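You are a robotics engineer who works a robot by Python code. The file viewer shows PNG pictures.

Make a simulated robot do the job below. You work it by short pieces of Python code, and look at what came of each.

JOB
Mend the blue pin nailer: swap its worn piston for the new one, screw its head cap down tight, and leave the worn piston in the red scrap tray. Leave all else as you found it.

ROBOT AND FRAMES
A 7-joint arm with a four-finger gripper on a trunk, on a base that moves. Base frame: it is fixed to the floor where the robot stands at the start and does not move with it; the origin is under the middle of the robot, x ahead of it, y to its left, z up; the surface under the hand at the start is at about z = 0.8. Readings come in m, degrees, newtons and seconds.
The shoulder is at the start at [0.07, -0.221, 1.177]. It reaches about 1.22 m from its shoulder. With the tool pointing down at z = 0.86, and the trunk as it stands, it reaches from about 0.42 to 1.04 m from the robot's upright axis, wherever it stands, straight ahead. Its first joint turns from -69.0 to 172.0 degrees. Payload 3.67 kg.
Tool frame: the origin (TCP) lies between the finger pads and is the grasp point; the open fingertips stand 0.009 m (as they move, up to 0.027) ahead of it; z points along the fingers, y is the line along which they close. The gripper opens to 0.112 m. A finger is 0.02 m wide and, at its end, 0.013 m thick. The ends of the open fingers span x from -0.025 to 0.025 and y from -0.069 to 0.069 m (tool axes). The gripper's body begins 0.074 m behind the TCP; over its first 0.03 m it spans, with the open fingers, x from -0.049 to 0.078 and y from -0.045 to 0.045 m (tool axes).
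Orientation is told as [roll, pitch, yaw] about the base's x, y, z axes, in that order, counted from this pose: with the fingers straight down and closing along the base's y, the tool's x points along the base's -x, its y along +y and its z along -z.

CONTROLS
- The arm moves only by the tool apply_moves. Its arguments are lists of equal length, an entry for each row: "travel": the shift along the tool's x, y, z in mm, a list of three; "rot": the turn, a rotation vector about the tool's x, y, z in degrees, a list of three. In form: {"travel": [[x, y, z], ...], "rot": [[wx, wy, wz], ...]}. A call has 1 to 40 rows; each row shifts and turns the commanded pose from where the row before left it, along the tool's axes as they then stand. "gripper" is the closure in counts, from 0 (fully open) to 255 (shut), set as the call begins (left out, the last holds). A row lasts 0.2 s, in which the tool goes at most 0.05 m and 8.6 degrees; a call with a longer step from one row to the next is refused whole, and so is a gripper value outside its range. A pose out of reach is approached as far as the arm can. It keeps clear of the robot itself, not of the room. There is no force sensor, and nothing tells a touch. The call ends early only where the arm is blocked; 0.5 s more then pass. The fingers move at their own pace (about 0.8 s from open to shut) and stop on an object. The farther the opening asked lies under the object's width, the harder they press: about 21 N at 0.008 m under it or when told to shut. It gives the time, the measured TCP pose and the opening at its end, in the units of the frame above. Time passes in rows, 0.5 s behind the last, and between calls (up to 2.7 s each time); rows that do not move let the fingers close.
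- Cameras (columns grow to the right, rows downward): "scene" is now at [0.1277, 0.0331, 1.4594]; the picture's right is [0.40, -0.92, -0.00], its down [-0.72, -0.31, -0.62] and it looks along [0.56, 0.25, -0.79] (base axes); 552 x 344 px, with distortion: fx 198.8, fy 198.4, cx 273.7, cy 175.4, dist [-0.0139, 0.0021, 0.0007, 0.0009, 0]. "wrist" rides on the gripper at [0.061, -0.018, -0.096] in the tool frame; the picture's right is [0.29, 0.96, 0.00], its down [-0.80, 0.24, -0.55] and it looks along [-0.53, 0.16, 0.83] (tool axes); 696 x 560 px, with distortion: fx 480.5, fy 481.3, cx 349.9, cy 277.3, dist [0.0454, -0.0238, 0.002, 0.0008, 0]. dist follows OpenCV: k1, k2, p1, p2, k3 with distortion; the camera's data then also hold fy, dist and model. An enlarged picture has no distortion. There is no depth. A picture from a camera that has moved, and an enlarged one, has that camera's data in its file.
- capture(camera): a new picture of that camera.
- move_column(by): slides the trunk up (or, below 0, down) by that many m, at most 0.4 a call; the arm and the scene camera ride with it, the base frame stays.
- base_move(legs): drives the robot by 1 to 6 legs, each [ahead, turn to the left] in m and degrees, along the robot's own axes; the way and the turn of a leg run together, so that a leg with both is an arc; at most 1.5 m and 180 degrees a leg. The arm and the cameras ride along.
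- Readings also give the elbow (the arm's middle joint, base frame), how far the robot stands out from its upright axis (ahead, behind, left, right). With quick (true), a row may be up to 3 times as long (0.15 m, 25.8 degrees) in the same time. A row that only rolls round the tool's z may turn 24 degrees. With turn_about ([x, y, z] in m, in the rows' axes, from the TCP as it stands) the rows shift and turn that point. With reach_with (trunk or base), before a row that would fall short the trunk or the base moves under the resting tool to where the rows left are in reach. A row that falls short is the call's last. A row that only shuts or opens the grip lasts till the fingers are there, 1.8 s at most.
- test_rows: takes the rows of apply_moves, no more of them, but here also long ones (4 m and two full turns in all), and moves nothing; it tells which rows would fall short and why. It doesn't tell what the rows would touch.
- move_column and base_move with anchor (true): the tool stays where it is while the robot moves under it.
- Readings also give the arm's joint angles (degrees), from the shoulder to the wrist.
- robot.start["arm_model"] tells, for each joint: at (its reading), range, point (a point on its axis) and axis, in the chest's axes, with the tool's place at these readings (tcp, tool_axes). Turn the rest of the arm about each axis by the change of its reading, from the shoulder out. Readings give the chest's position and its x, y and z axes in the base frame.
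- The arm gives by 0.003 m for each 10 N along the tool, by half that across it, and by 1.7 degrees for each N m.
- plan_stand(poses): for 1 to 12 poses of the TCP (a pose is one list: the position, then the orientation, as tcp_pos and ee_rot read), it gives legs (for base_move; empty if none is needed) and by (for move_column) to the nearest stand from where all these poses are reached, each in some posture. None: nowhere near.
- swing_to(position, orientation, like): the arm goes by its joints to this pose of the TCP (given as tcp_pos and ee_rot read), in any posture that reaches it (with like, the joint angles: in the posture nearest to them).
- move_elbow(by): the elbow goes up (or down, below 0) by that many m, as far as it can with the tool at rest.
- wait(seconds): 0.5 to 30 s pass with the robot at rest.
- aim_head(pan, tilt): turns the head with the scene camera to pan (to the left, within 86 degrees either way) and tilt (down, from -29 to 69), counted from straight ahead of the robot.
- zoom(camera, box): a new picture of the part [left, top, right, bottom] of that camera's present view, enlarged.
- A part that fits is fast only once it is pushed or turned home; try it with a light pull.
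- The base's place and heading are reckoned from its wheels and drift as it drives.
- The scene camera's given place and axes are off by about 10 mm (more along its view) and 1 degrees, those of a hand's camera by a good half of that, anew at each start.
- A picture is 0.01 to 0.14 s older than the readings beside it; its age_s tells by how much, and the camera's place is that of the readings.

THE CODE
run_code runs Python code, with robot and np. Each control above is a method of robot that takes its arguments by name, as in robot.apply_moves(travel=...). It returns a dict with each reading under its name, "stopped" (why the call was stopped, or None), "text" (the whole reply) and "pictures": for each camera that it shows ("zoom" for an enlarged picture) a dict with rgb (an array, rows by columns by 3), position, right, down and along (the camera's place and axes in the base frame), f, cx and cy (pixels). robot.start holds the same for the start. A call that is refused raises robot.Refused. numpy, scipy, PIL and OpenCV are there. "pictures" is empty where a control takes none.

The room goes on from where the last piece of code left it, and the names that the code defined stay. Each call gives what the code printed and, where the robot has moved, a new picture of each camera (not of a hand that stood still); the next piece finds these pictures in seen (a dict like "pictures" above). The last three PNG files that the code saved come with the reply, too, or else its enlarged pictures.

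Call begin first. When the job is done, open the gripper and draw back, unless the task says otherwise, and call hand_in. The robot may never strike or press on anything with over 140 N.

Request:
begin()

```text
The code runs in /workdir/runs/start0.
t: 0.0
tcp_pos: [0.6905, -0.248, 1.1837]
ee_rot: [0.0, -0.1, 0.0]
gripper_width: 0.112
joint angles: [160.5, 4.5, 0.8, 105.8, -5.5, -54.8, 2.4]
elbow: [0.2772, -0.2621, 1.6551]
trunk travel left (down, up): [-0.625, 0.215]
robot x, y, heading: [-0.0008, 0.0003, 0.1]
stands out: [0.745, 0.28, 0.3, 0.327]
chest position: [-0.0003, -0.001, 1.1766]
chest axes: [[1.0, 0.0, -0.0002], [0.0, 1.0, 0.0003], [0.0002, -0.0003, 1.0]]
head pan, tilt: [23.4, 52.0]
at 0 s; pictures: scene, wrist
```

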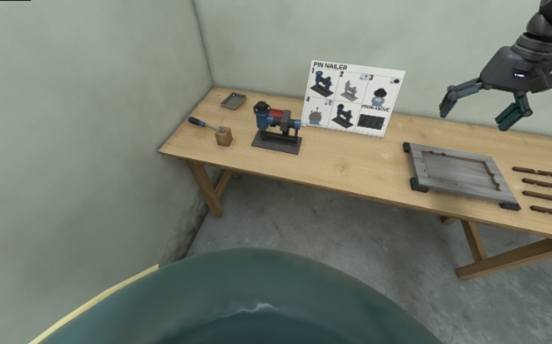

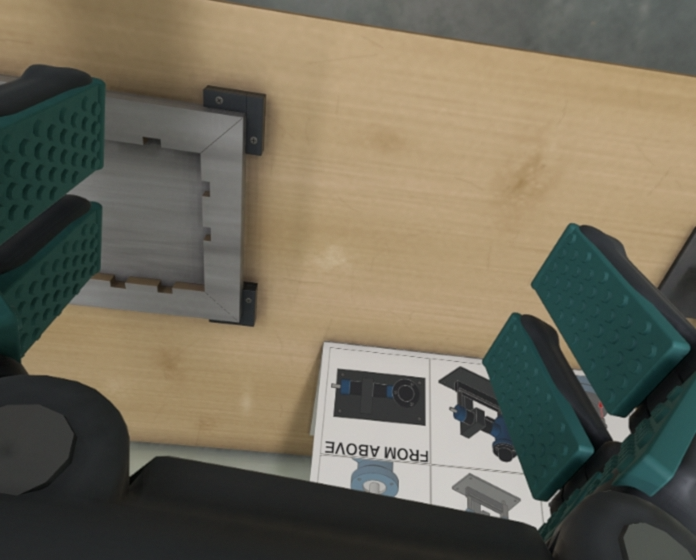

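```python
from PIL import Image
print(robot.start.keys())
print(robot.start['arm_model'])
def save(p,name):
    Image.fromarray(p['rgb']).save(name)
r=robot.zoom(camera='scene',box=[295,50,415,145]); save(r['pictures']['zoom'],'a.png')
print({k:v for k,v in r['pictures']['zoom'].items() if k!='rgb'})
r=robot.zoom(camera='scene',box=[180,80,320,165]); save(r['pictures']['zoom'],'b.png')
```

```text
dict_keys(['stopped', 'text', 't', 'tcp_pos', 'ee_rot', 'gripper_width', 'joint angles', 'elbow', 'trunk travel left (down, up)', 'robot x, y, heading', 'stands out', 'chest position', 'chest axes', 'head pan, tilt', 'pictures', 'arm_model'])
{'at': [160.49, 4.53, 0.76, 105.83, -5.55, -54.79, 2.41], 'range': [[-66.0, 170.0], [-23.0, 147.0], [-147.0, 147.0], [2.0, 144.0], [-164.0, 164.0], [-115.0, 115.0], [-172.0, 172.0]], 'point': [[0.0698, -0.1358, 0.0001], [0.0698, -0.2211, 0.0002], [0.1217, -0.2334, 0.1468], [0.2773, -0.2616, 0.4767], [0.4238, -0.259, 0.4179], [0.6903, -0.2479, 0.2297], [0.6903, -0.2479, 0.1747]], 'axis': [[0.0, -1.0, 0.0003], [0.9427, -0.0001, -0.3337], [0.3327, -0.0787, 0.9397], [0.0139, 0.9968, 0.0786], [0.8164, 0.0341, -0.5764], [0.042, -0.9991, 0.0004], [0.0001, -0.0004, -1.0]], 'slides': [False, False, False, False, False, False, False], 'tcp': [0.6903, -0.248, 0.0082], 'tool_axes': [[-1.0, 0.0, -0.0001], [0.0, 1.0, -0.0004], [0.0001, -0.0004, -1.0]]}
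{'position': array([0.1277, 0.0331, 1.4594]), 'right': array([ 3.978e-01, -9.175e-01, -3.000e-04]), 'down': array([-0.7232, -0.3134, -0.6155]), 'along': array([ 0.5645,  0.2451, -0.7882]), 'f': 713.1, 'cx': -18.1, 'cy': 455.9, 'age_s': 0.106}
at 0 s; pictures: a.png, b.png
```

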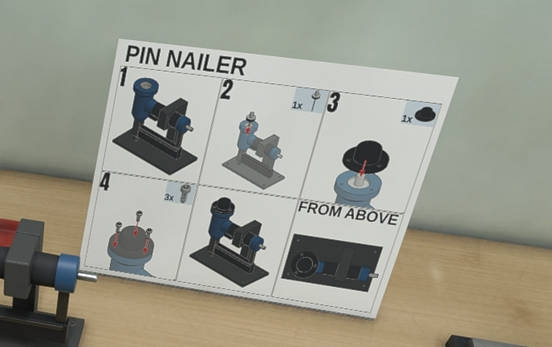

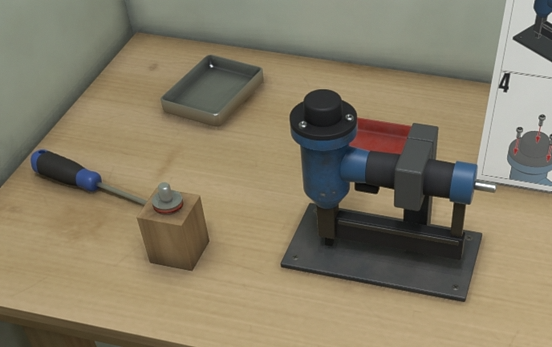

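```python
r=robot.zoom(camera='scene',box=[240,90,310,150]); save(r['pictures']['zoom'],'a.png')
r=robot.zoom(camera='scene',box=[180,105,245,155]); save(r['pictures']['zoom'],'b.png')
r=robot.zoom(camera='scene',box=[300,55,405,140]); save(r['pictures']['zoom'],'c.png')
print(r['pictures']['zoom']['rgb'].shape)
```

```text
(347, 552, 3)
at 0 s; pictures: a.png, b.png, c.png
```

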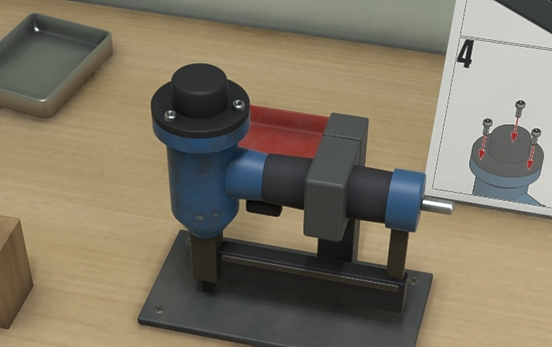

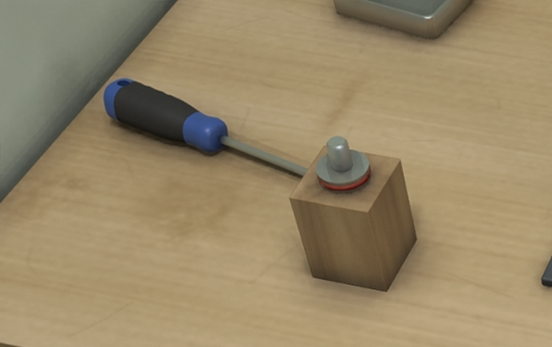

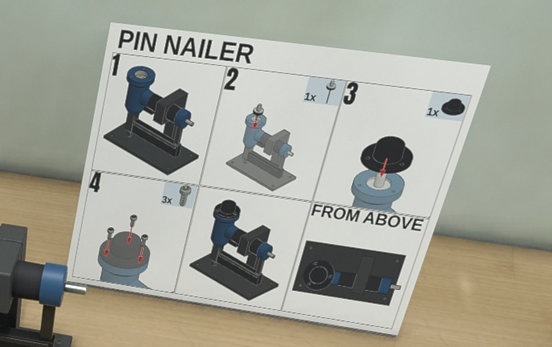

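```python
import cv2
from scipy.spatial.transform import Rotation as Rot
np.set_printoptions(precision=4,suppress=True)
def ray(p,u,v):
    f=p['f']; fy=p.get('fy',f)
    if 'dist' in p and p['dist'] is not None:
        K=np.array([[f,0,p['cx']],[0,fy,p['cy']],[0,0,1.]])
        x,y=cv2.undistortPoints(np.array([[[u,v]]],float),K,np.array(p['dist'],float))[0,0]
    else:
        x=(u-p['cx'])/f; y=(v-p['cy'])/fy
    d=x*np.array(p['right'])+y*np.array(p['down'])+np.array(p['along'])
    return np.array(p['position']),d/np.linalg.norm(d)
def onz(p,u,v,z):
    o,d=ray(p,u,v); return o+d*(z-o[2])/d[2]
def proj(p,X):
    X=np.atleast_2d(X)-np.array(p['position'])
    c=np.stack([X@np.array(p['right']),X@np.array(p['down']),X@np.array(p['along'])],1)
    f=p['f']; fy=p.get('fy',f)
    K=np.array([[f,0,p['cx']],[0,fy,p['cy']],[0,0,1.]])
    d=np.array(p['dist'],float) if p.get('dist') is not None else np.zeros(5)
    return cv2.projectPoints(c,np.zeros(3),np.zeros(3),K,d)[0][:,0,:]
def tri(obs):
    A=np.zeros((3,3));b=np.zeros(3)
    rs=[ray(*o) for o in obs]
    for o,d in rs:
        M=np.eye(3)-np.outer(d,d);A+=M;b+=M@o
    X=np.linalg.solve(A,b)
    return X,[float(np.linalg.norm(np.cross(X-o,d))) for o,d in rs]
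p=robot.start['pictures']['scene']
print({k:v for k,v in p.items() if k!='rgb'})
for n,(u,v) in dict(tableFL=(158,151),tableBL=(213,87),tableFR=(550,236),tableB=(450,119),baseFL=(251,146),baseFR=(298,155),baseBR=(302,138),block=(224,145),sdh=(190,120),tray=(233,102),cardL=(302,124),cardR=(383,137),frameL=(410,190)).items():
    print(n,onz(p,u,v,0.8))
r=robot.aim_head(pan=-30,tilt=45); 
r=robot.capture(camera='scene'); save(r['pictures']['scene'],'a.png')
r=robot.aim_head(pan=75,tilt=45); 
r=robot.capture(camera='scene'); save(r['pictures']['scene'],'b.png')
r=robot.aim_head(pan=20,tilt=35); 
```

```text
{'position': array([0.1277, 0.0331, 1.4594]), 'right': array([ 0.3978, -0.9175, -0.0003]), 'down': array([-0.7232, -0.3134, -0.6155]), 'along': array([ 0.5645,  0.2451, -0.7882]), 'f': 198.8, 'cx': 273.7, 'cy': 175.4, 'fy': 198.4, 'dist': array([-0.0139,  0.0021,  0.0007,  0.0009,  0.    ]), 'model': 'radial', 'age_s': 0.106}
tableFL [0.5179 0.7941 0.8   ]
tableBL [1.114 0.892 0.8  ]
tableFR [ 0.7356 -0.7396  0.8   ]
tableB [ 1.3445 -0.4904  0.8   ]
baseFL [0.7203 0.4083 0.8   ]
baseFR [0.7531 0.1834 0.8   ]
baseBR [0.871  0.2034 0.8   ]
block [0.6752 0.5304 0.8   ]
sdh [0.7698 0.8062 0.8   ]
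tray [1.013  0.6813 0.8   ]
cardL [0.9762 0.2384 0.8   ]
cardR [ 1.0395 -0.1641  0.8   ]
frameL [ 0.7487 -0.2909  0.8   ]
at 5 s; pictures: scene, wrist, a.png, b.png
```

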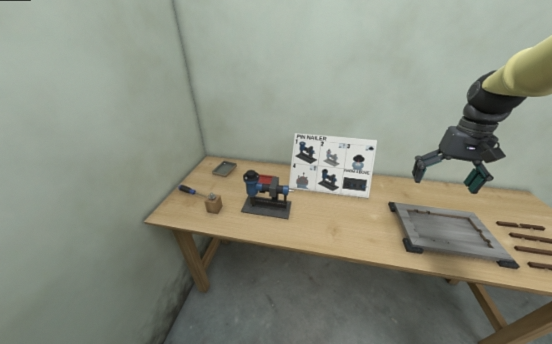

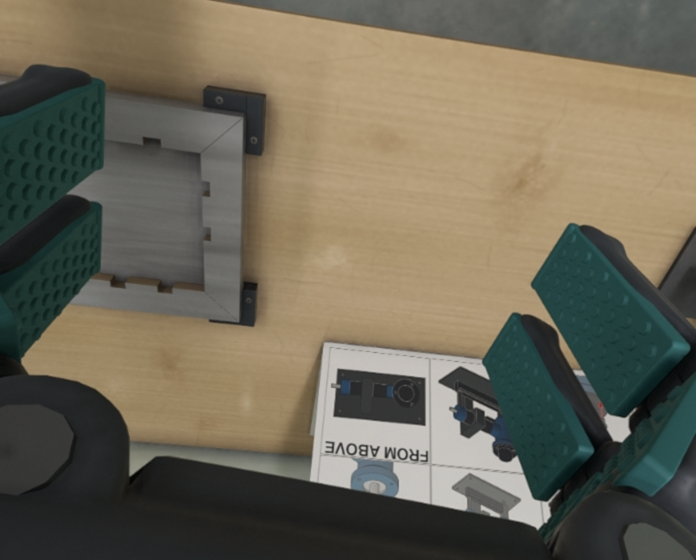

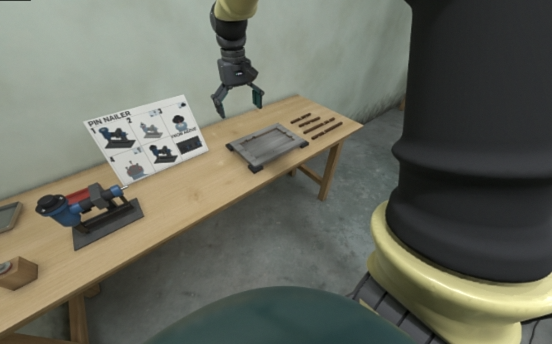

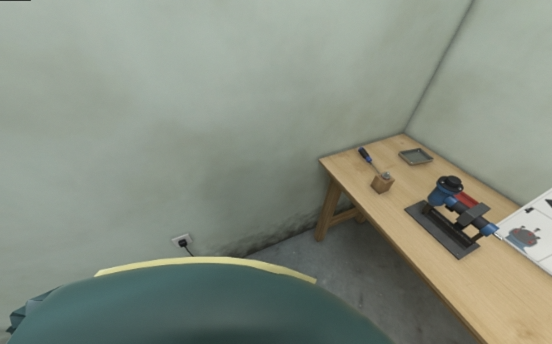

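```python
r=robot.aim_head(pan=75,tilt=45); 
p=robot.capture(camera='scene')['pictures']['scene']
for u,v in [(232,255),(280,240),(315,228)]:
    print(onz(p,u,v,0))
print(onz(p,320,158,0.8),onz(p,403,134,0.8), onz(p,320,241,0))
z=robot.zoom(camera='scene',box=[340,130,440,200]); pz=z['pictures']['zoom']; save(pz,'a.png')
r=robot.aim_head(pan=20,tilt=35); 
for pos in [[0.77,0.8,0.83],[1.01,0.68,0.83],[0.79,0.37,1.2]]:
    print(robot.plan_stand(poses=[pos+[0,0,10]])['text'])
print(robot.plan_stand(poses=[[0.77,0.8,0.83,0,0,10],[1.01,0.68,0.83,0,0,10],[0.79,0.37,1.2,0,0,10],[1.0,0.35,0.83,0,0,10]])['text'])
```

```text
[-0.0656  0.7756  0.    ]
[0.3151 0.7986 0.    ]
[0.6246 0.8258 0.    ]
[0.5146 0.7986 0.8   ] [1.0972 0.8783 0.8   ] [ 0.6167  0.709  -0.    ]
legs: [[0.0, 51.3], [0.4802, 0.0], [0.0, -51.3]]
by: 0.0
legs: [[0.0, 45.0], [0.5303, 0.0], [0.0, -45.0]]
by: 0.0
legs: [[0.0, 26.6], [0.1677, 0.0], [0.0, -26.6]]
by: 0.0
legs: [[0.0, 45.0], [0.5303, 0.0], [0.0, -45.0]]
by: 0.0
at 9 s; pictures: scene, wrist, a.png
```

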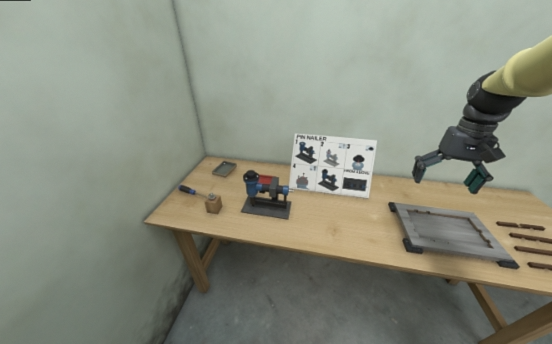

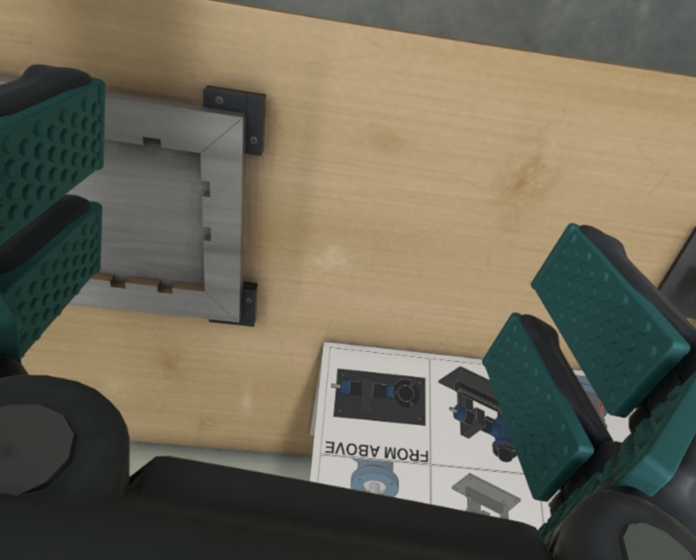

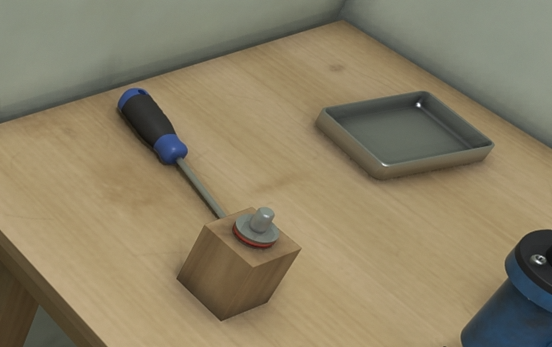

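```python
R0=np.diag([-1.,1,-1])
def Rof(rpy): return Rot.from_euler('xyz',rpy,degrees=True).as_matrix()@R0
def rpyof(R): return Rot.from_matrix(R@R0.T).as_euler('xyz',degrees=True)
S={}
def upd(r):
    S['r']=r; S['p']=np.array(r['tcp_pos'],float); S['R']=Rof(r['ee_rot']); S['q']=np.array(r['joint angles']); S['w']=r['gripper_width']
    return r
def st():
    r=S['r']; print('t',r['t'],'p',S['p'],'rpy',r['ee_rot'],'w',S['w'],'q',S['q'],'stop',r['stopped'])
def rows_to(p0,Ra,p1,Rb,step=0.03,astep=7.0,nmin=1):
    rv=Rot.from_matrix(Ra.T@Rb).as_rotvec()
    n=max(nmin,int(np.ceil(np.linalg.norm(p1-p0)/step)),int(np.ceil(np.degrees(np.linalg.norm(rv))/astep)))
    T=[];W=[];Rc=Ra.copy()
    for i in range(n):
        T.append((Rc.T@(p1-p0)/n*1000).tolist()); W.append(np.degrees(rv/n).tolist())
        Rc=Rc@Rot.from_rotvec(rv/n).as_matrix()
    return T,W
def run_rows(T,W,**kw):
    for i in range(0,len(T),40):
        r=upd(robot.apply_moves(travel=T[i:i+40],rot=W[i:i+40],**kw))
        if r['stopped']: print('STOPPED',r['stopped']); break
    return r
def goto(p=None,R=None,step=0.03,astep=7.0,**kw):
    p=S['p'] if p is None else np.array(p,float)
    if R is None: R=S['R']
    elif np.ndim(R)==1: R=Rof(R)
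    T,W=rows_to(S['p'],S['R'],p,R,step,astep)
    return run_rows(T,W,**kw)
def grip(c,n=1):
    return upd(robot.apply_moves(travel=[[0,0,0]]*n,rot=[[0,0,0]]*n,gripper=int(c)))
upd(robot.wait(seconds=0.5))
goto([0.5,-0.25,1.2]); st()
print(S['r']['text'])
r=upd(robot.base_move(legs=[[0,64],[0.37,0],[0,-39]])); print(r['text'])
robot.aim_head(pan=-5,tilt=40)
```

```text
t 14.1 p [ 0.5039 -0.2509  1.2001] rpy [0.0, -0.1, 0.0] w 0.112 q [146.9  60.   58.2 129.  -57.9 -89.5  61.1] stop None
t: 14.1
tcp_pos: [0.5039, -0.2509, 1.2001]
ee_rot: [0.0, -0.1, 0.0]
gripper_width: 0.112
joint angles: [146.9, 60.0, 58.2, 129.0, -57.9, -89.5, 61.1]
elbow: [0.2439, -0.6567, 1.4095]
joints allow a turn about the tool's z of: [120.0, -240.0]
trunk travel left (down, up): [-0.625, 0.215]
robot x, y, heading: [-0.0008, 0.0003, 0.1]
stands out: [0.557, 0.28, 0.3, 0.746]
chest position: [-0.0004, -0.0015, 1.1761]
chest axes: [[1.0, 0.0001, -0.0004], [-0.0001, 1.0, 0.0003], [0.0004, -0.0003, 1.0]]
head pan, tilt: [20.1, 35.0]
t: 21.3
tcp_pos: [0.7292, 0.2915, 1.2008]
ee_rot: [0.1, 0.0, 24.4]
gripper_width: 0.112
joint angles: [147.0, 59.9, 58.0, 129.0, -57.8, -89.4, 61.1]
elbow: [0.6609, -0.1818, 1.4081]
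trunk travel left (down, up): [-0.626, 0.214]
robot x, y, heading: [0.1714, 0.3122, 24.7]
stands out: [0.557, 0.28, 0.3, 0.746]
chest position: [0.1693, 0.3125, 1.1771]
chest axes: [[0.91, 0.4147, 0.0001], [-0.4147, 0.91, 0.0008], [0.0002, -0.0007, 1.0]]
head pan, tilt: [20.1, 35.0]
at 23 s; pictures: scene, wrist
```

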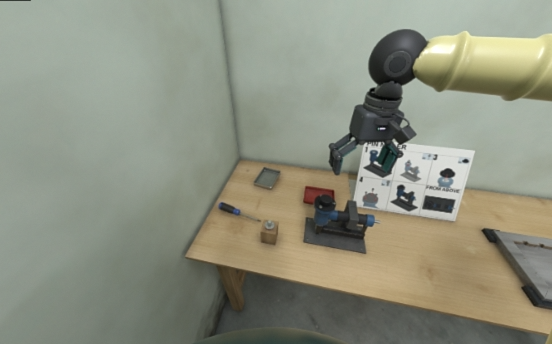

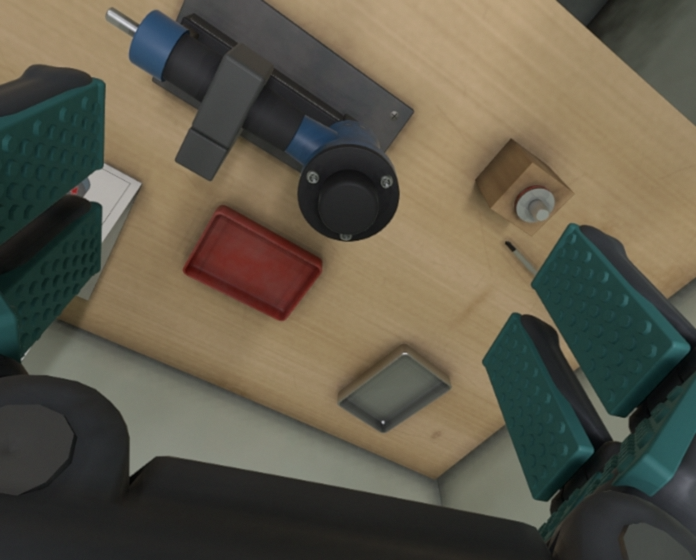

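```python
def zoom(cam,box,name=None):
    p=robot.zoom(camera=cam,box=[float(b) for b in box])['pictures']['zoom']
    if name: save(p,name)
    return p
def cap(cam,name=None):
    p=robot.capture(camera=cam)['pictures'][cam]
    if name: save(p,name)
    return p
W0=seen['wrist']; S0=seen['scene']
za=zoom('wrist',[285,135,415,250],'a.png')
zb=zoom('wrist',[460,130,610,290],'b.png')
zc=zoom('scene',[205,160,345,255],'c.png')
```

```text
at 23 s; pictures: a.png, b.png, c.png
```

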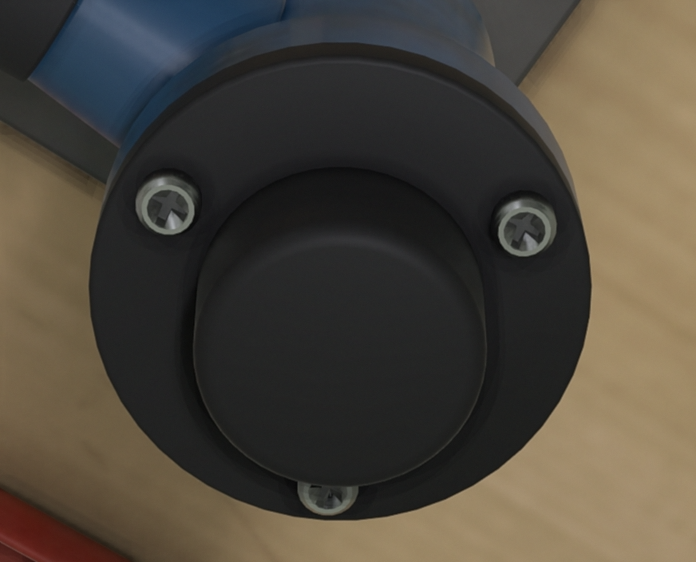

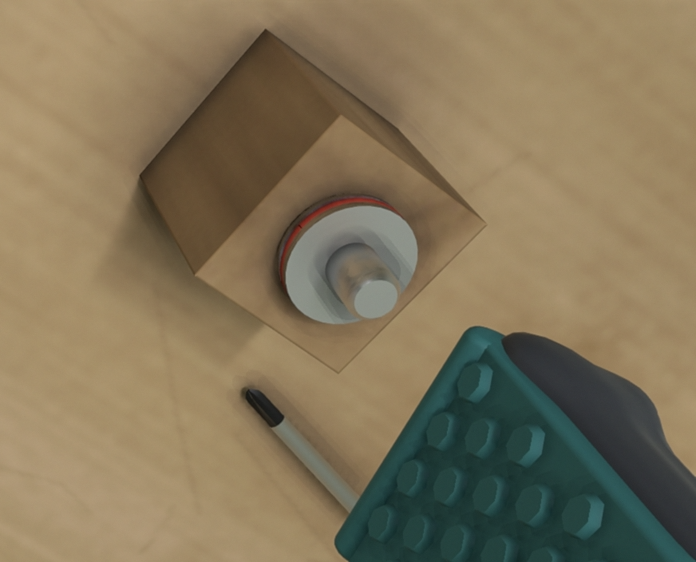

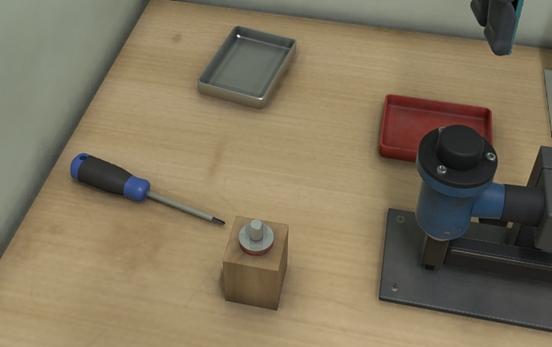

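```python
goto([0.72,0.42,1.2]); st()
zoom('scene',[355,140,425,185],'a.png')
zoom('scene',[410,145,480,195],'b.png')
zoom('scene',[350,175,425,220],'c.png')
```

```text
t 24.7 p [0.7206 0.4239 1.198 ] rpy [0.0, 0.0, 24.4] w 0.112 q [141.4  43.5  61.3 123.  -54.8 -80.5  67.1] stop None
at 25 s; pictures: scene, wrist, a.png, b.png, c.png
```

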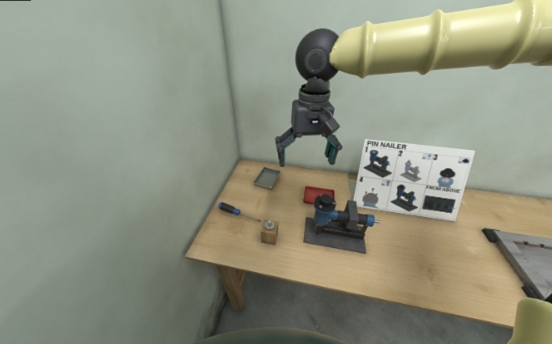

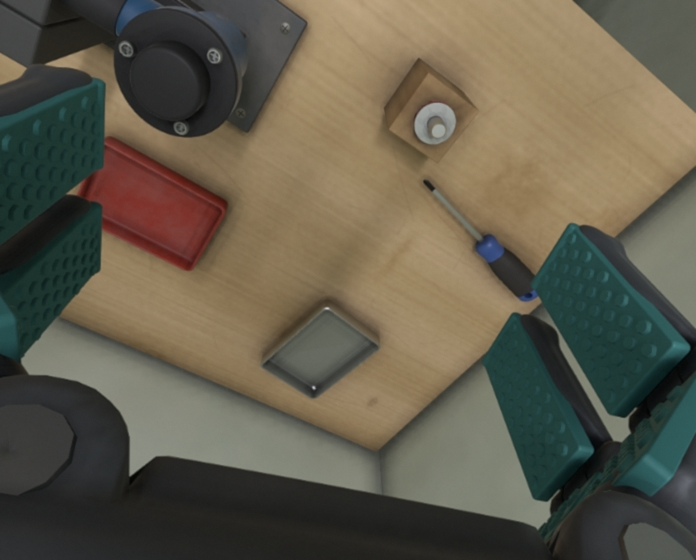

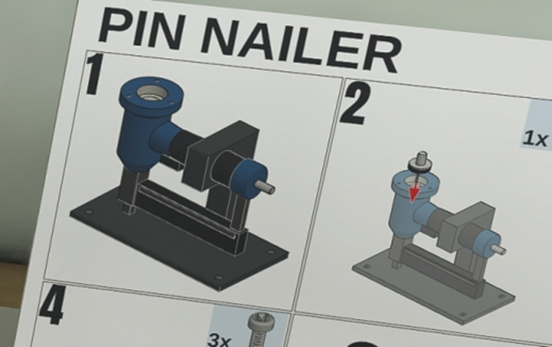

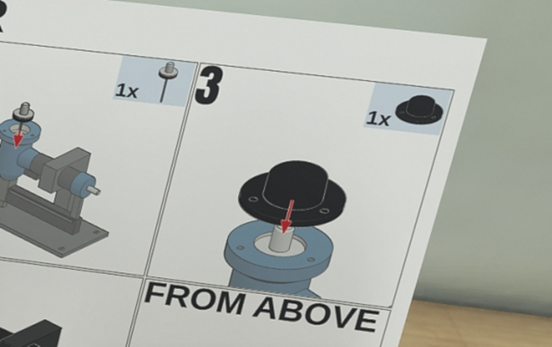

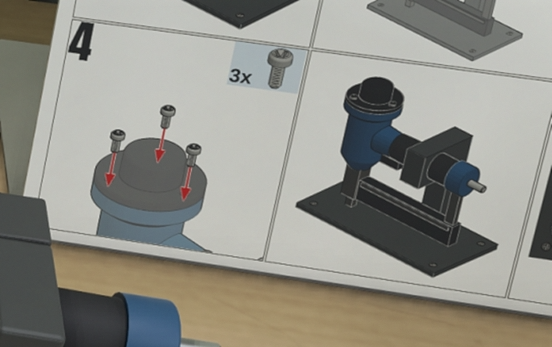

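```python
upd(robot.wait(seconds=0.5)); st()
grip(0); st()
goto([0.72,0.42,1.2]); st()
upd(robot.wait(seconds=0.5)); st()
goto([0.72,0.42,1.2]); st()
goto([0.72,0.45,1.2],step=0.01); st()
upd(robot.wait(seconds=0.5)); st()
print(S['r']['text'])
print({k:v for k,v in S['r']['pictures'].items()}.keys())
p=cap('wrist'); print({k:v for k,v in p.items() if k!='rgb'})
```

```text
t 25.2 p [0.7207 0.4237 1.1983] rpy [0.0, 0.0, 24.4] w 0.112 q [141.4  43.5  61.3 123.  -54.7 -80.5  67. ] stop None
t 25.5 p [0.7207 0.4236 1.1983] rpy [0.0, 0.0, 24.4] w 0.112 q [141.4  43.5  61.3 123.  -54.7 -80.5  67. ] stop None
t 26.1 p [0.7181 0.4187 1.2012] rpy [0.0, 0.0, 24.6] w 0.112 q [141.8  44.   61.2 123.3 -54.6 -80.8  66.9] stop None
t 26.6 p [0.7184 0.4192 1.201 ] rpy [0.1, 0.0, 24.5] w 0.112 q [141.8  44.   61.2 123.2 -54.6 -80.8  66.9] stop None
t 27.7 p [0.7206 0.4181 1.1997] rpy [0.1, 0.0, 24.5] w 0.112 q [141.7  44.   61.  123.1 -54.7 -80.7  66.7] stop None
t 29.0 p [0.7206 0.4491 1.2019] rpy [0.1, 0.0, 24.5] w 0.112 q [140.4  40.3  62.  120.7 -54.  -79.8  67.5] stop None
t 29.5 p [0.7207 0.449  1.2018] rpy [0.1, 0.0, 24.5] w 0.112 q [140.4  40.3  62.  120.7 -54.1 -79.7  67.5] stop None
t: 29.5
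tcp_pos: [0.7207, 0.449, 1.2018]
ee_rot: [0.1, 0.0, 24.5]
gripper_width: 0.112
joint angles: [140.4, 40.3, 62.0, 120.7, -54.1, -79.7, 67.5]
elbow: [0.7081, -0.0264, 1.4866]
trunk travel left (down, up): [-0.626, 0.214]
robot x, y, heading: [0.1715, 0.3122, 24.7]
stands out: [0.615, 0.28, 0.3, 0.626]
chest position: [0.1694, 0.3122, 1.1769]
chest axes: [[0.9097, 0.4154, -0.0001], [-0.4154, 0.9097, 0.0004], [0.0002, -0.0003, 1.0]]
head pan, tilt: [-5.0, 39.9]
dict_keys([])
{'position': array([0.6737, 0.4069, 1.298 ]), 'right': array([-0.66  ,  0.7512,  0.0008]), 'down': array([0.6261, 0.5496, 0.5532]), 'along': array([ 0.4152,  0.3656, -0.833 ]), 'f': 480.5, 'cx': 349.9, 'cy': 277.3, 'fy': 481.3, 'dist': array([ 0.0454, -0.0238,  0.002 ,  0.0008,  0.    ]), 'model': 'radial', 'age_s': 0.121}
at 29 s; pictures: scene, wrist
```

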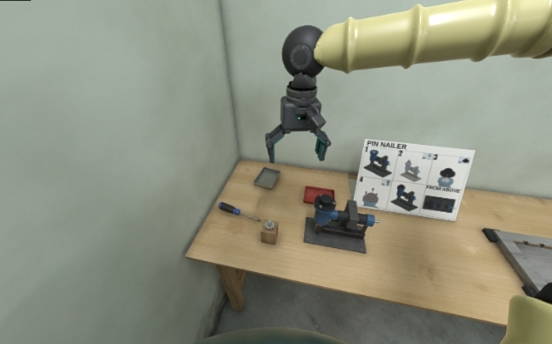

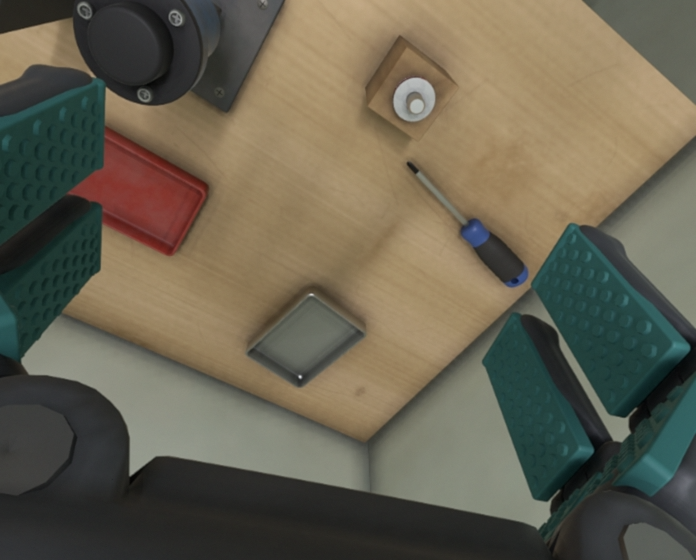

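```python
def snap():
    upd(robot.wait(seconds=0.5))
    p=cap('wrist'); p['tcp']=S['p'].copy(); p['R']=S['R'].copy(); p['q']=S['q'].copy()
    return p
CAL=[]
plan=[([0.76,0.40,1.12],[0,0,24]),([0.78,0.36,1.12],[0,0,-20]),([0.78,0.36,1.12],[0,0,-65]),([0.76,0.40,1.14],[0,0,-110]),([0.76,0.42,1.14],[0,0,0]),([0.76,0.42,1.12],[0,0,70]),([0.76,0.42,1.14],[0,0,110])]
for pos,o in plan:
    goto(pos,o); CAL.append(snap()); st()
def sheet(ims,name,cols=3,scale=0.5):
    ims=[cv2.resize(i,None,fx=scale,fy=scale,interpolation=cv2.INTER_AREA) if scale!=1 else i for i in ims]
    h=max(i.shape[0] for i in ims); w=max(i.shape[1] for i in ims)
    rows=(len(ims)+cols-1)//cols
    out=np.zeros((rows*h,cols*w,3),np.uint8)
    for k,i in enumerate(ims): out[(k//cols)*h:(k//cols)*h+i.shape[0],(k%cols)*w:(k%cols)*w+i.shape[1]]=i
    Image.fromarray(out).save(name)
sheet([c['rgb'] for c in CAL],'a.png',cols=4)
```

```text
t 31.2 p [0.7609 0.4014 1.1181] rpy [0.1, 0.1, 24.1] w 0.112 q [136.7  46.3  55.7 124.2 -62.7 -75.9  65.3] stop None
t 33.6 p [0.7772 0.3618 1.1208] rpy [0.2, -0.1, -20.0] w 0.112 q [142.9  48.9  48.2 124.7 -62.  -74.8 104.1] stop None
t 36.0 p [0.7818 0.3584 1.1208] rpy [-0.1, -0.1, -65.0] w 0.112 q [147.9  45.6  41.2 124.3 -58.7 -70.6 145.8] stop None
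t 38.3 p [0.7592 0.4009 1.1399] rpy [0.2, 0.3, -110.0] w 0.112 q [162.5  20.8  21.7 123.7 -33.2 -51.4 172.9] stop None
t 42.4 p [0.7604 0.4199 1.1401] rpy [-0.4, 0.0, -0.1] w 0.112 q [148.1  36.9  43.  122.  -52.9 -67.3  82.7] stop None
t 45.4 p [0.7611 0.42   1.1198] rpy [0.2, 0.3, 70.1] w 0.112 q [138.1  42.9  53.7 122.8 -60.8 -73.5  18.8] stop None
t 47.6 p [0.7592 0.4191 1.1421] rpy [0.1, -0.1, 110.0] w 0.112 q [135.   45.3  60.3 122.1 -61.5 -78.9 -19.5] stop None
at 48 s; pictures: scene, wrist, a.png
```

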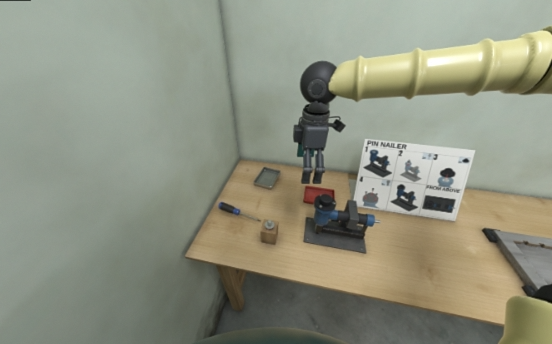

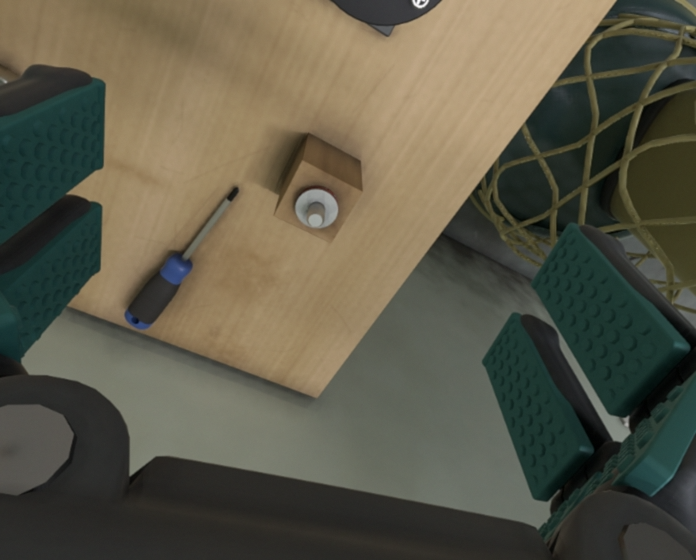

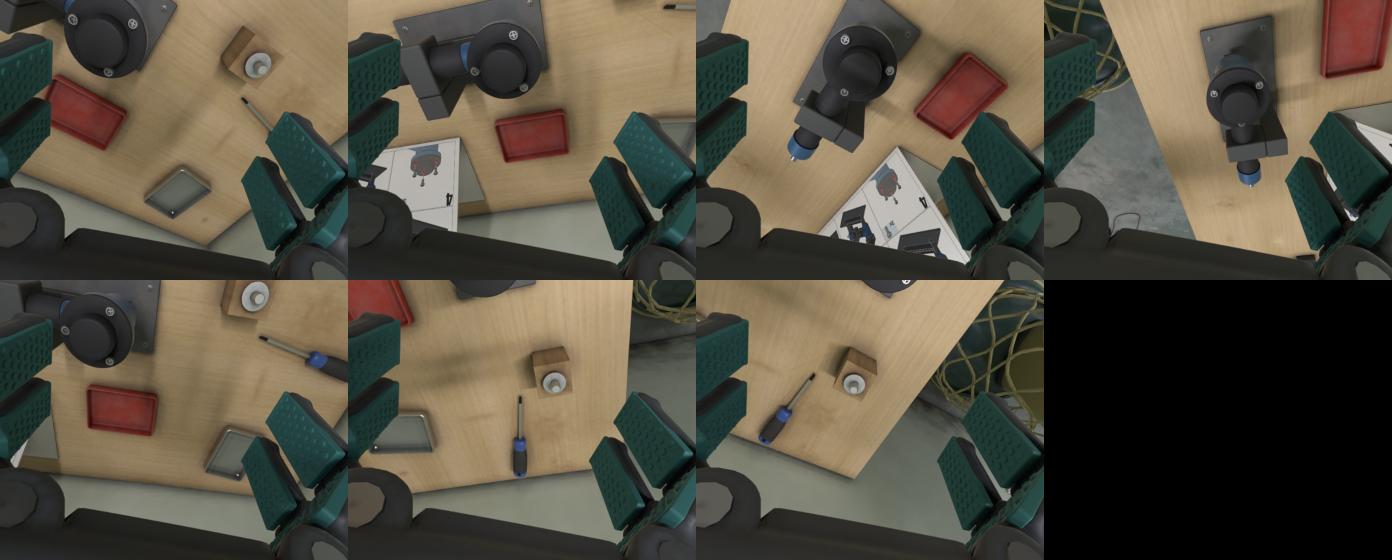

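```python
for i in [0,2,4]: save(CAL[i],f'c{i}.png')
print(tri([(W0,312,177),(CAL[4],2*66,2*(331-280))]))
print(tri([(W0,386,182),(CAL[4],2*111,2*(322-280)),(CAL[0],2*133,2*23)]))
print(tri([(W0,345,236),(CAL[4],2*103,2*(364-280)),(CAL[0],2*108,2*72)]))
print(tri([(W0,541,214),(CAL[6],315,219),(CAL[4],2*258,2*(300-280))]))
print(tri([(W0,506,242),(CAL[6],236,188),(CAL[4],2*259,2*(338-280))]))
print(tri([(CAL[6],134,327),(CAL[5],2*(520-348),2*(477-280))]))
```

```text
(array([0.792 , 0.3127, 0.9871]), [0.002247045510351639, 0.0022470455103514196])
(array([0.7645, 0.3539, 0.986 ]), [0.0005019171545880241, 0.0036476326098197017, 0.0031670718702606617])
(array([0.8081, 0.3568, 0.9983]), [0.001556450310485838, 0.002004231014155383, 0.0032778297371683623])
(array([0.7152, 0.5184, 0.8904]), [0.0029451035393292958, 0.0053525363329633945, 0.003684303826163116])
(array([0.7734, 0.5813, 0.7925]), [0.002432147645567812, 0.005047780321649917, 0.0033441131008273353])
(array([0.7851, 0.7826, 0.8217]), [0.0017165327173398871, 0.001716532717339883])
at 48 s; pictures: c0.png, c2.png, c4.png
```

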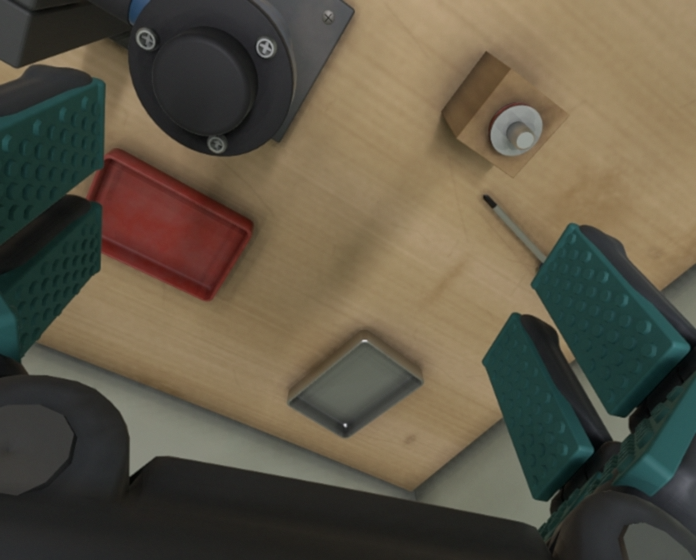

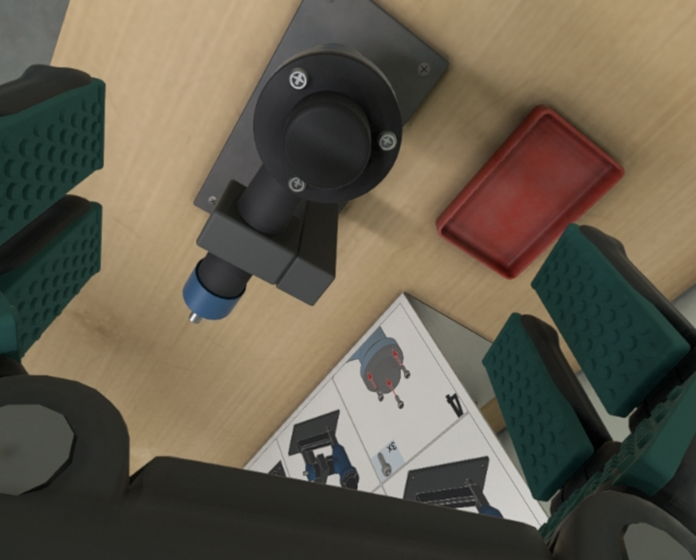

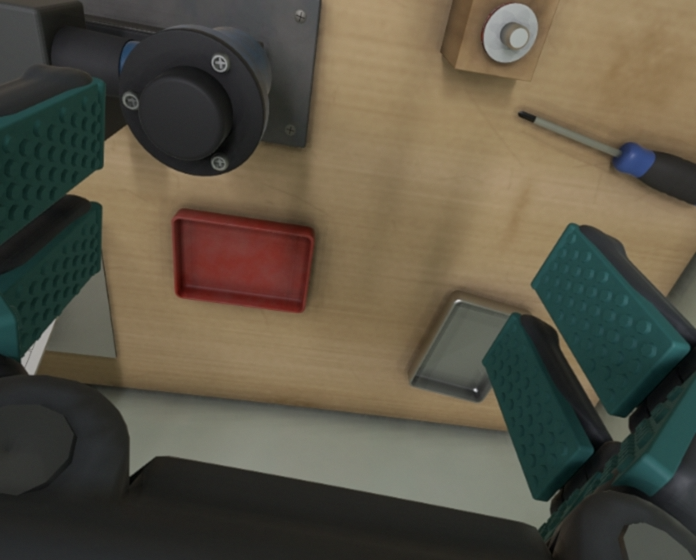

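```python
C0=np.array([0.788,0.341,0.99])
V=[]
def view_at(P,rpy,off):
    R=Rof(rpy); goto(np.array(P)-R@np.array(off),R)
for rpy,off in [([0,0,120],[-0.02,0,0.12]),([0,0,170],[-0.02,0,0.10]),([0,0,220],[-0.02,0.01,0.12]),([0,0,150],[-0.06,0.0,0.18]),([0,0,70],[-0.02,-0.02,0.09]),([0,0,20],[-0.02,0.02,0.10]),([0,0,-30],[-0.02,0,0.09]),([0,0,-80],[-0.02,0,0.12]),([0,20,0],[-0.03,0,0.12]),([20,0,0],[-0.03,0,0.13]),([0,-15,20],[-0.04,0.02,0.13]),([-15,0,20],[-0.03,0.0,0.15])]:
    view_at(C0,rpy,off); p=snap(); 
    u,v=proj(p,C0)[0]; d=np.linalg.norm(C0-p['position']); h=480*0.048/d
    z=zoom('wrist',[max(0,u-h*1.24),max(0,v-h),u+h*1.24,v+h]); z['tcp']=p['tcp']; z['R']=p['R']
    V.append((p,z)); st()
sheet([z['rgb'] for p,z in V],'a.png',cols=4)
```

```text
t 49.3 p [0.7984 0.323  1.1115] rpy [-0.2, 0.2, 120.0] w 0.112 q [134.8  57.4  56.7 124.8 -68.1 -82.6 -36.3] stop None
t 51.9 p [0.8079 0.3382 1.0858] rpy [0.1, -0.2, 169.9] w 0.112 q [128.9  56.6  60.4 123.5 -70.6 -82.6 -85.4] stop None
t 54.4 p [0.7974 0.361  1.1111] rpy [-0.1, 0.3, -140.0] w 0.112 q [ 126.5   55.    66.6  122.9  -69.3  -85.2 -132.7] stop None
t 57.6 p [0.8402 0.3116 1.1691] rpy [-0.2, -0.2, 150.4] w 0.112 q [135.4  58.   60.8 117.5 -65.1 -89.2 -72.5] stop None
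t 60.8 p [0.7603 0.3314 1.0807] rpy [-0.2, 0.3, 69.8] w 0.112 q [139.2  54.5  49.6 129.7 -68.  -76.1  17.4] stop None
t 63.4 p [0.7787 0.3129 1.0908] rpy [0.3, 0.0, 20.2] w 0.112 q [144.3  54.9  43.8 128.2 -65.9 -74.8  62.4] stop None
t 65.9 p [0.769  0.3529 1.0787] rpy [-0.2, -0.3, -30.2] w 0.112 q [145.9  46.   39.4 127.8 -62.9 -67.  114.1] stop None
t 68.3 p [0.7844 0.3596 1.1107] rpy [0.0, 0.1, -80.1] w 0.112 q [152.4  40.4  33.  124.4 -55.  -63.5 156.9] stop None
t 71.6 p [0.8034 0.3412 1.1126] rpy [0.0, 20.0, 0.2] w 0.112 q [135.3  51.6  49.9 114.2 -47.1 -83.9  71.8] stop None
t 73.6 p [0.7547 0.2958 1.1113] rpy [20.2, 0.1, -0.2] w 0.112 q [145.6  71.9  48.5 134.  -67.2 -68.7  79.9] stop None
t 75.4 p [0.7266 0.2983 1.1051] rpy [0.0, -15.1, 20.2] w 0.112 q [147.7  62.   48.7 141.5 -80.2 -75.4  75.4] stop None
t 77.2 p [0.7511 0.367  1.1348] rpy [-15.0, 0.1, 19.7] w 0.112 q [142.3  41.   51.4 125.7 -62.9 -85.1  71.7] stop None
at 77 s; pictures: scene, wrist, a.png
```

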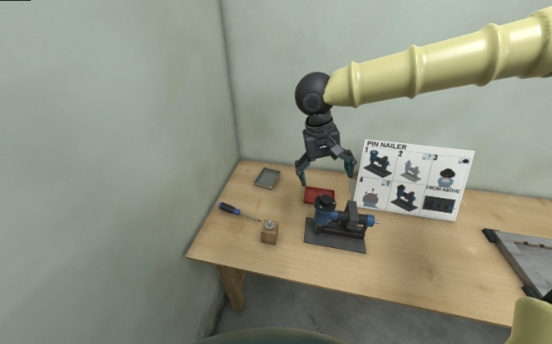

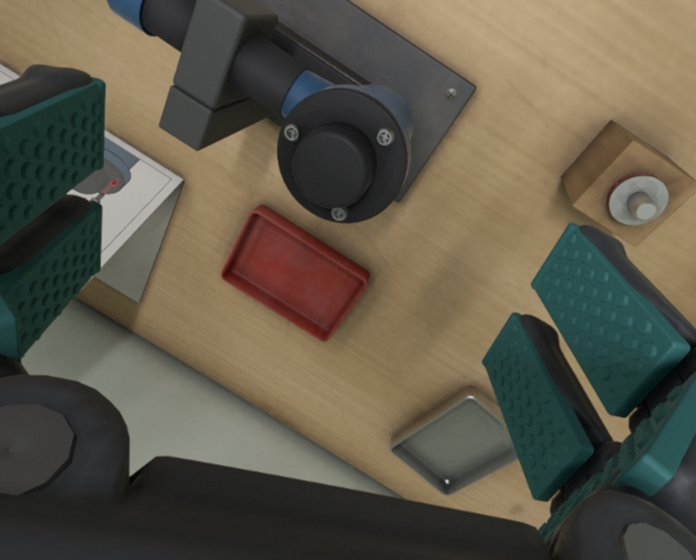

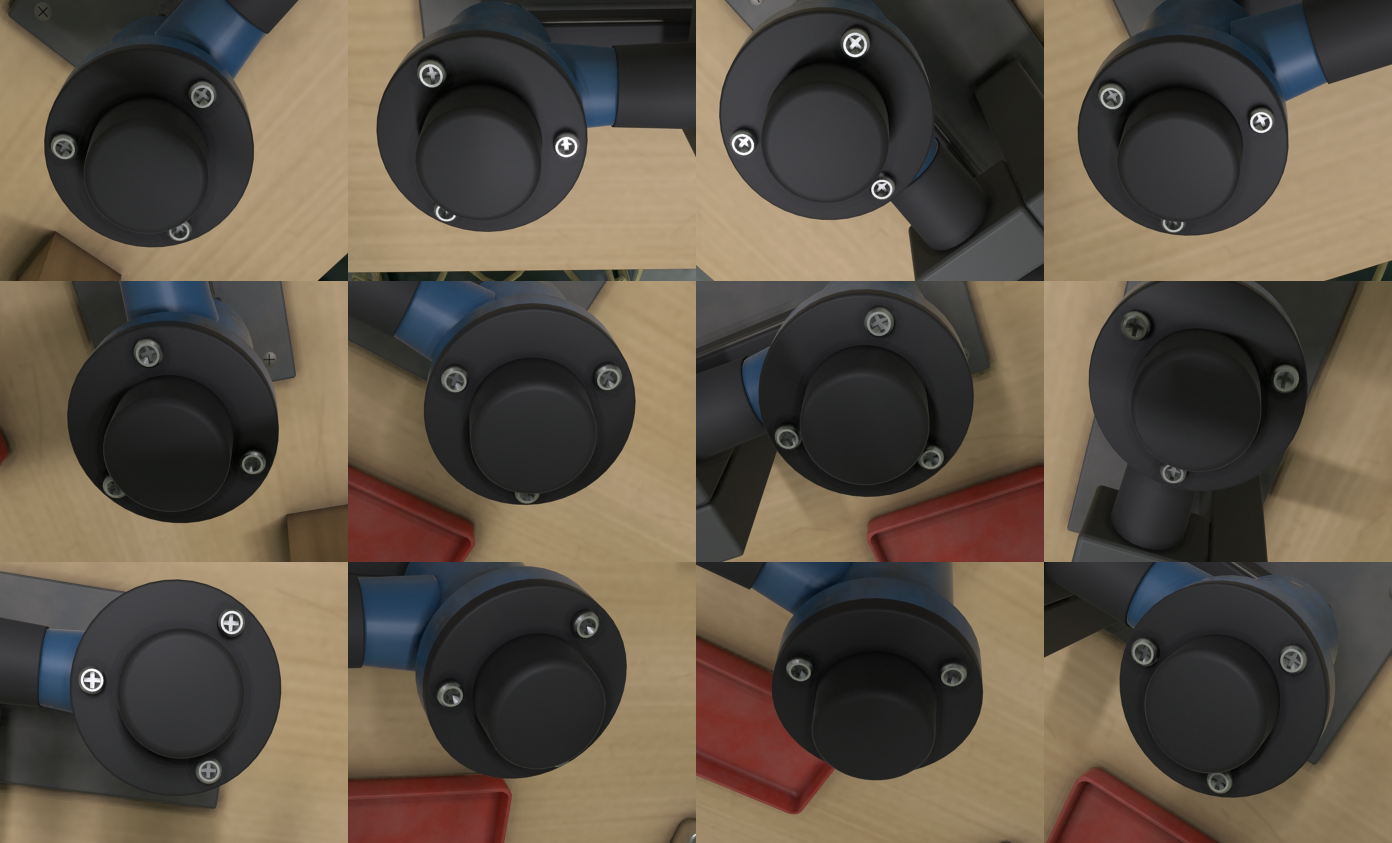

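```python
from scipy.optimize import least_squares
from scipy.ndimage import map_coordinates, gaussian_filter
man={0:dict(A=(202,96),C=(63,147)),1:dict(A=(566,146),C=(431,75)),2:dict(A=(882,189),C=(855,44),B=(742,144)),3:dict(A=(1261,122),C=(1111,98)),
4:dict(A=(148,354),B=(253,464)),5:dict(A=(454,380),B=(608,379)),6:dict(A=(787,438),B=(879,323),C=(931,459)),7:dict(B=(1135,327),C=(1286,380)),
8:dict(A=(91,680),B=(231,622),C=(208,771)),9:dict(A=(450,696),B=(587,627)),10:dict(A=(799,672),B=(954,677)),11:dict(A=(1143,653),B=(1293,660),C=(1219,783))}
th,tw=[(max(cv2.resize(z['rgb'],None,fx=.5,fy=.5).shape[i] for p,z in V)) for i in (0,1)]
print(th,tw)
def ringfit(z,uv,zc,rad=0.0031,srch=8):
    g=gaussian_filter(z['rgb'].astype(float).mean(2),0.8)
    X=onz(z,uv[0],uv[1],zc); a=np.linspace(0,2*np.pi,48,endpoint=False); c=np.stack([np.cos(a),np.sin(a),0*a],1)
    c0=proj(z,X)[0]
    r1=proj(z,X+c*rad)-c0; r0=proj(z,X+c*rad*0.72)-c0; r2=proj(z,X+c*rad*1.3)-c0
    best=None
    for du in np.arange(-srch,srch+.1,0.5):
        for dv in np.arange(-srch,srch+.1,0.5):
            cc=c0+[du,dv]
            f=lambda r: map_coordinates(g,[(cc+r)[:,1],(cc+r)[:,0]],order=1)
            v1=f(r1); s=np.mean(np.tanh((v1-f(r0))/40))+np.mean(np.tanh((v1-f(r2))/40))
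            if best is None or s>best[0]: best=(s,cc)
    return best
OBS=[];ims=[]
for i,(p,z) in enumerate(V):
    for k,(u,v) in man[i].items():
        uv=np.array([(u-(i%4)*tw)*2+.5,(v-(i//4)*th)*2+.5])
        s,cc=ringfit(z,uv,0.99)
        OBS.append((i,k,cc))
        im=cv2.getRectSubPix(z['rgb'],(70,70),(float(cc[0]),float(cc[1]))); im=cv2.resize(im,None,fx=2,fy=2); cv2.drawMarker(im,(70,70),(255,0,0),cv2.MARKER_CROSS,10); cv2.circle(im,(70,70),38,(0,255,0),1); ims.append(im)
sheet(ims,'a.png',cols=7,scale=1)
# nominal mount
Ms=[];Ts=[]
for p,z in V:
    Rc=np.stack([p['right'],p['down'],p['along']],1); Ms.append(p['R'].T@Rc); Ts.append(p['R'].T@(p['position']-p['tcp']))
Mn=Rot.from_matrix(np.array(Ms)).mean().as_matrix(); Tn=np.mean(Ts,0); print(Mn,Tn,np.std(Ts,0))
```

```text
281 348
[[ 0.2876 -0.7975 -0.5304]
 [ 0.9578  0.2394  0.1594]
 [-0.0001 -0.5538  0.8326]] [ 0.0608 -0.0185 -0.0973] [0.0013 0.0008 0.0008]
at 77 s; pictures: a.png
```

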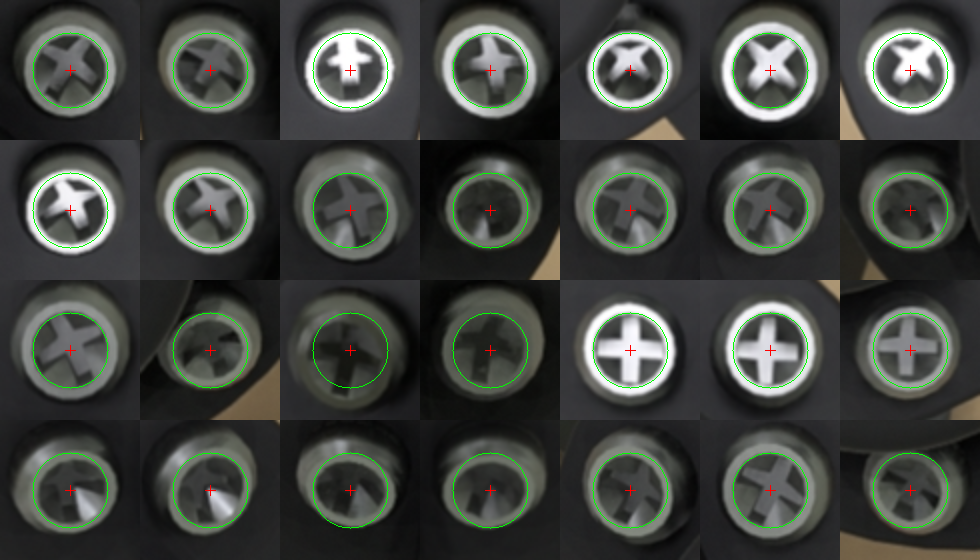

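```python
def corr(p,x,mode='cam'):
    q=dict(p)
    if mode=='cam':
        Rc=np.stack([p['right'],p['down'],p['along']],1); o=np.array(p['position'])
    else:
        Rc=p['R']@Mn; o=p['tcp']+p['R']@Tn
    q['position']=o+Rc@x[:3]; Rc=Rc@Rot.from_rotvec(x[3:6]).as_matrix()
    q['right'],q['down'],q['along']=Rc.T
    return q
for mode in ['cam','tcp']:
    def res(x):
        P=dict(zip('ABC',x[6:].reshape(3,3))); out=[]
        for i,k,cc in OBS:
            z=corr(V[i][1],x,mode); d=np.linalg.norm(P[k]-z['position'])
            out+=list((proj(z,P[k])[0]-cc)/z['f']*d*1000)
        return np.array(out+list(x[:3]/0.006*0.5)+list(x[3:6]/0.012*0.5))
    x0=np.r_[np.zeros(6),0.792,0.313,0.99,0.7645,0.354,0.99,0.808,0.357,0.99]
    s=least_squares(res,x0,x_scale=1e-3)
    print(mode,s.x[:3],np.degrees(s.x[3:6]),s.x[6:].reshape(3,3),'rms mm',np.sqrt(np.mean(s.fun[:-6]**2)))
    print(np.round(s.fun[:-6].reshape(-1,2).T,1))
    if mode=='cam': HE=s.x[:6].copy(); SC=dict(zip('ABC',s.x[6:].reshape(3,3)))
for p,z in V:
    Rc=np.stack([p['right'],p['down'],p['along']],1)
    print(np.degrees(Rot.from_matrix(Mn.T@p['R'].T@Rc).as_rotvec()), (p['position']-p['tcp']-p['R']@Tn)*1000, (z['position']-p['position'])*1000)
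```

```text
cam [ 0.0058 -0.0015 -0.0028] [-1.0819  0.0387  0.3712] [[0.7875 0.3197 0.9957]
 [0.7579 0.3589 0.9958]
 [0.807  0.3648 0.9958]] rms mm 0.7368622110689145
[[ 0.3 -0.2  0.2  0.1  1.   1.5  0.8  0.  -0.2 -1.2 -1.2 -0.6 -0.5  0.9
   0.9  0.8 -1.  -0.2  0.3  0.7  0.3 -1.3 -1.1 -0.3 -0.4  0.2  0.3 -0.1]
 [-0.1 -0.4  0.7  0.5 -0.1 -0.1  0.1  0.7  0.3  1.   0.8  1.   1.2 -1.3
  -1.1 -0.9  0.8  0.3 -1.1 -1.3 -0.8 -0.7 -1.  -0.2 -0.1  0.5  0.8  0.6]]
tcp [ 0.0027  0.0027 -0.0097] [-0.4458  0.8643  0.4021] [[0.7884 0.3198 0.9956]
 [0.7576 0.3603 0.9955]
 [0.8079 0.3664 0.9954]] rms mm 0.536193082883166
[[-0.6 -0.5 -0.1  0.   0.1  0.3 -0.4  0.1 -0.2 -0.3 -0.6  0.6  0.5  0.
   0.3 -0.5  0.5  0.5  0.1  0.6  0.1 -1.1 -1.  -0.7 -0.4  0.5  1.4  0.6]
 [ 0.5  0.3 -0.6 -0.4 -0.1 -0.1 -0.2  0.5  0.3  0.3  0.1 -0.5 -0.3  0.3
   0.4  0.1  1.3  0.7 -0.9 -0.9 -0.9  0.7  0.3  0.2  0.1 -0.4 -0.2 -0.3]]
[-0.0693 -0.0008 -0.0071] [-0.8746  0.5489 -1.532 ] [0. 0. 0.]
[ 0.0458  0.0344 -0.1024] [-0.3532 -0.0916  0.2889] [0. 0. 0.]
[ 0.0378  0.0079 -0.0134] [-1.3689 -0.3069  0.6945] [0. 0. 0.]
[-0.0138  0.0466 -0.0421] [-0.6298 -1.3263 -0.6077] [0. 0. 0.]
[-0.109  -0.0201 -0.0468] [-0.3602 -1.0543 -0.5374] [0. 0. 0.]
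[ 0.0153 -0.0324  0.0969] [-2.1308  0.2561 -0.958 ] [0. 0. 0.]
[ 0.0293 -0.1556  0.0678] [ 1.0223 -2.1087  1.1991] [0. 0. 0.]
[ 0.0853  0.0274 -0.0332] [ 0.5754 -1.3237 -0.3623] [0. 0. 0.]
[-0.1306  0.0038  0.1493] [-0.8121 -1.1865  0.3203] [0. 0. 0.]
[-0.058   0.0737 -0.0998] [ 0.6113 -0.339  -0.0819] [0. 0. 0.]
[ 0.0637 -0.0438  0.0053] [-0.5472  0.1022  0.8356] [0. 0. 0.]
[0.1036 0.0589 0.0255] [-2.0862 -0.716   0.8556] [0. 0. 0.]
at 77 s; pictures: none, as the robot has not moved
```

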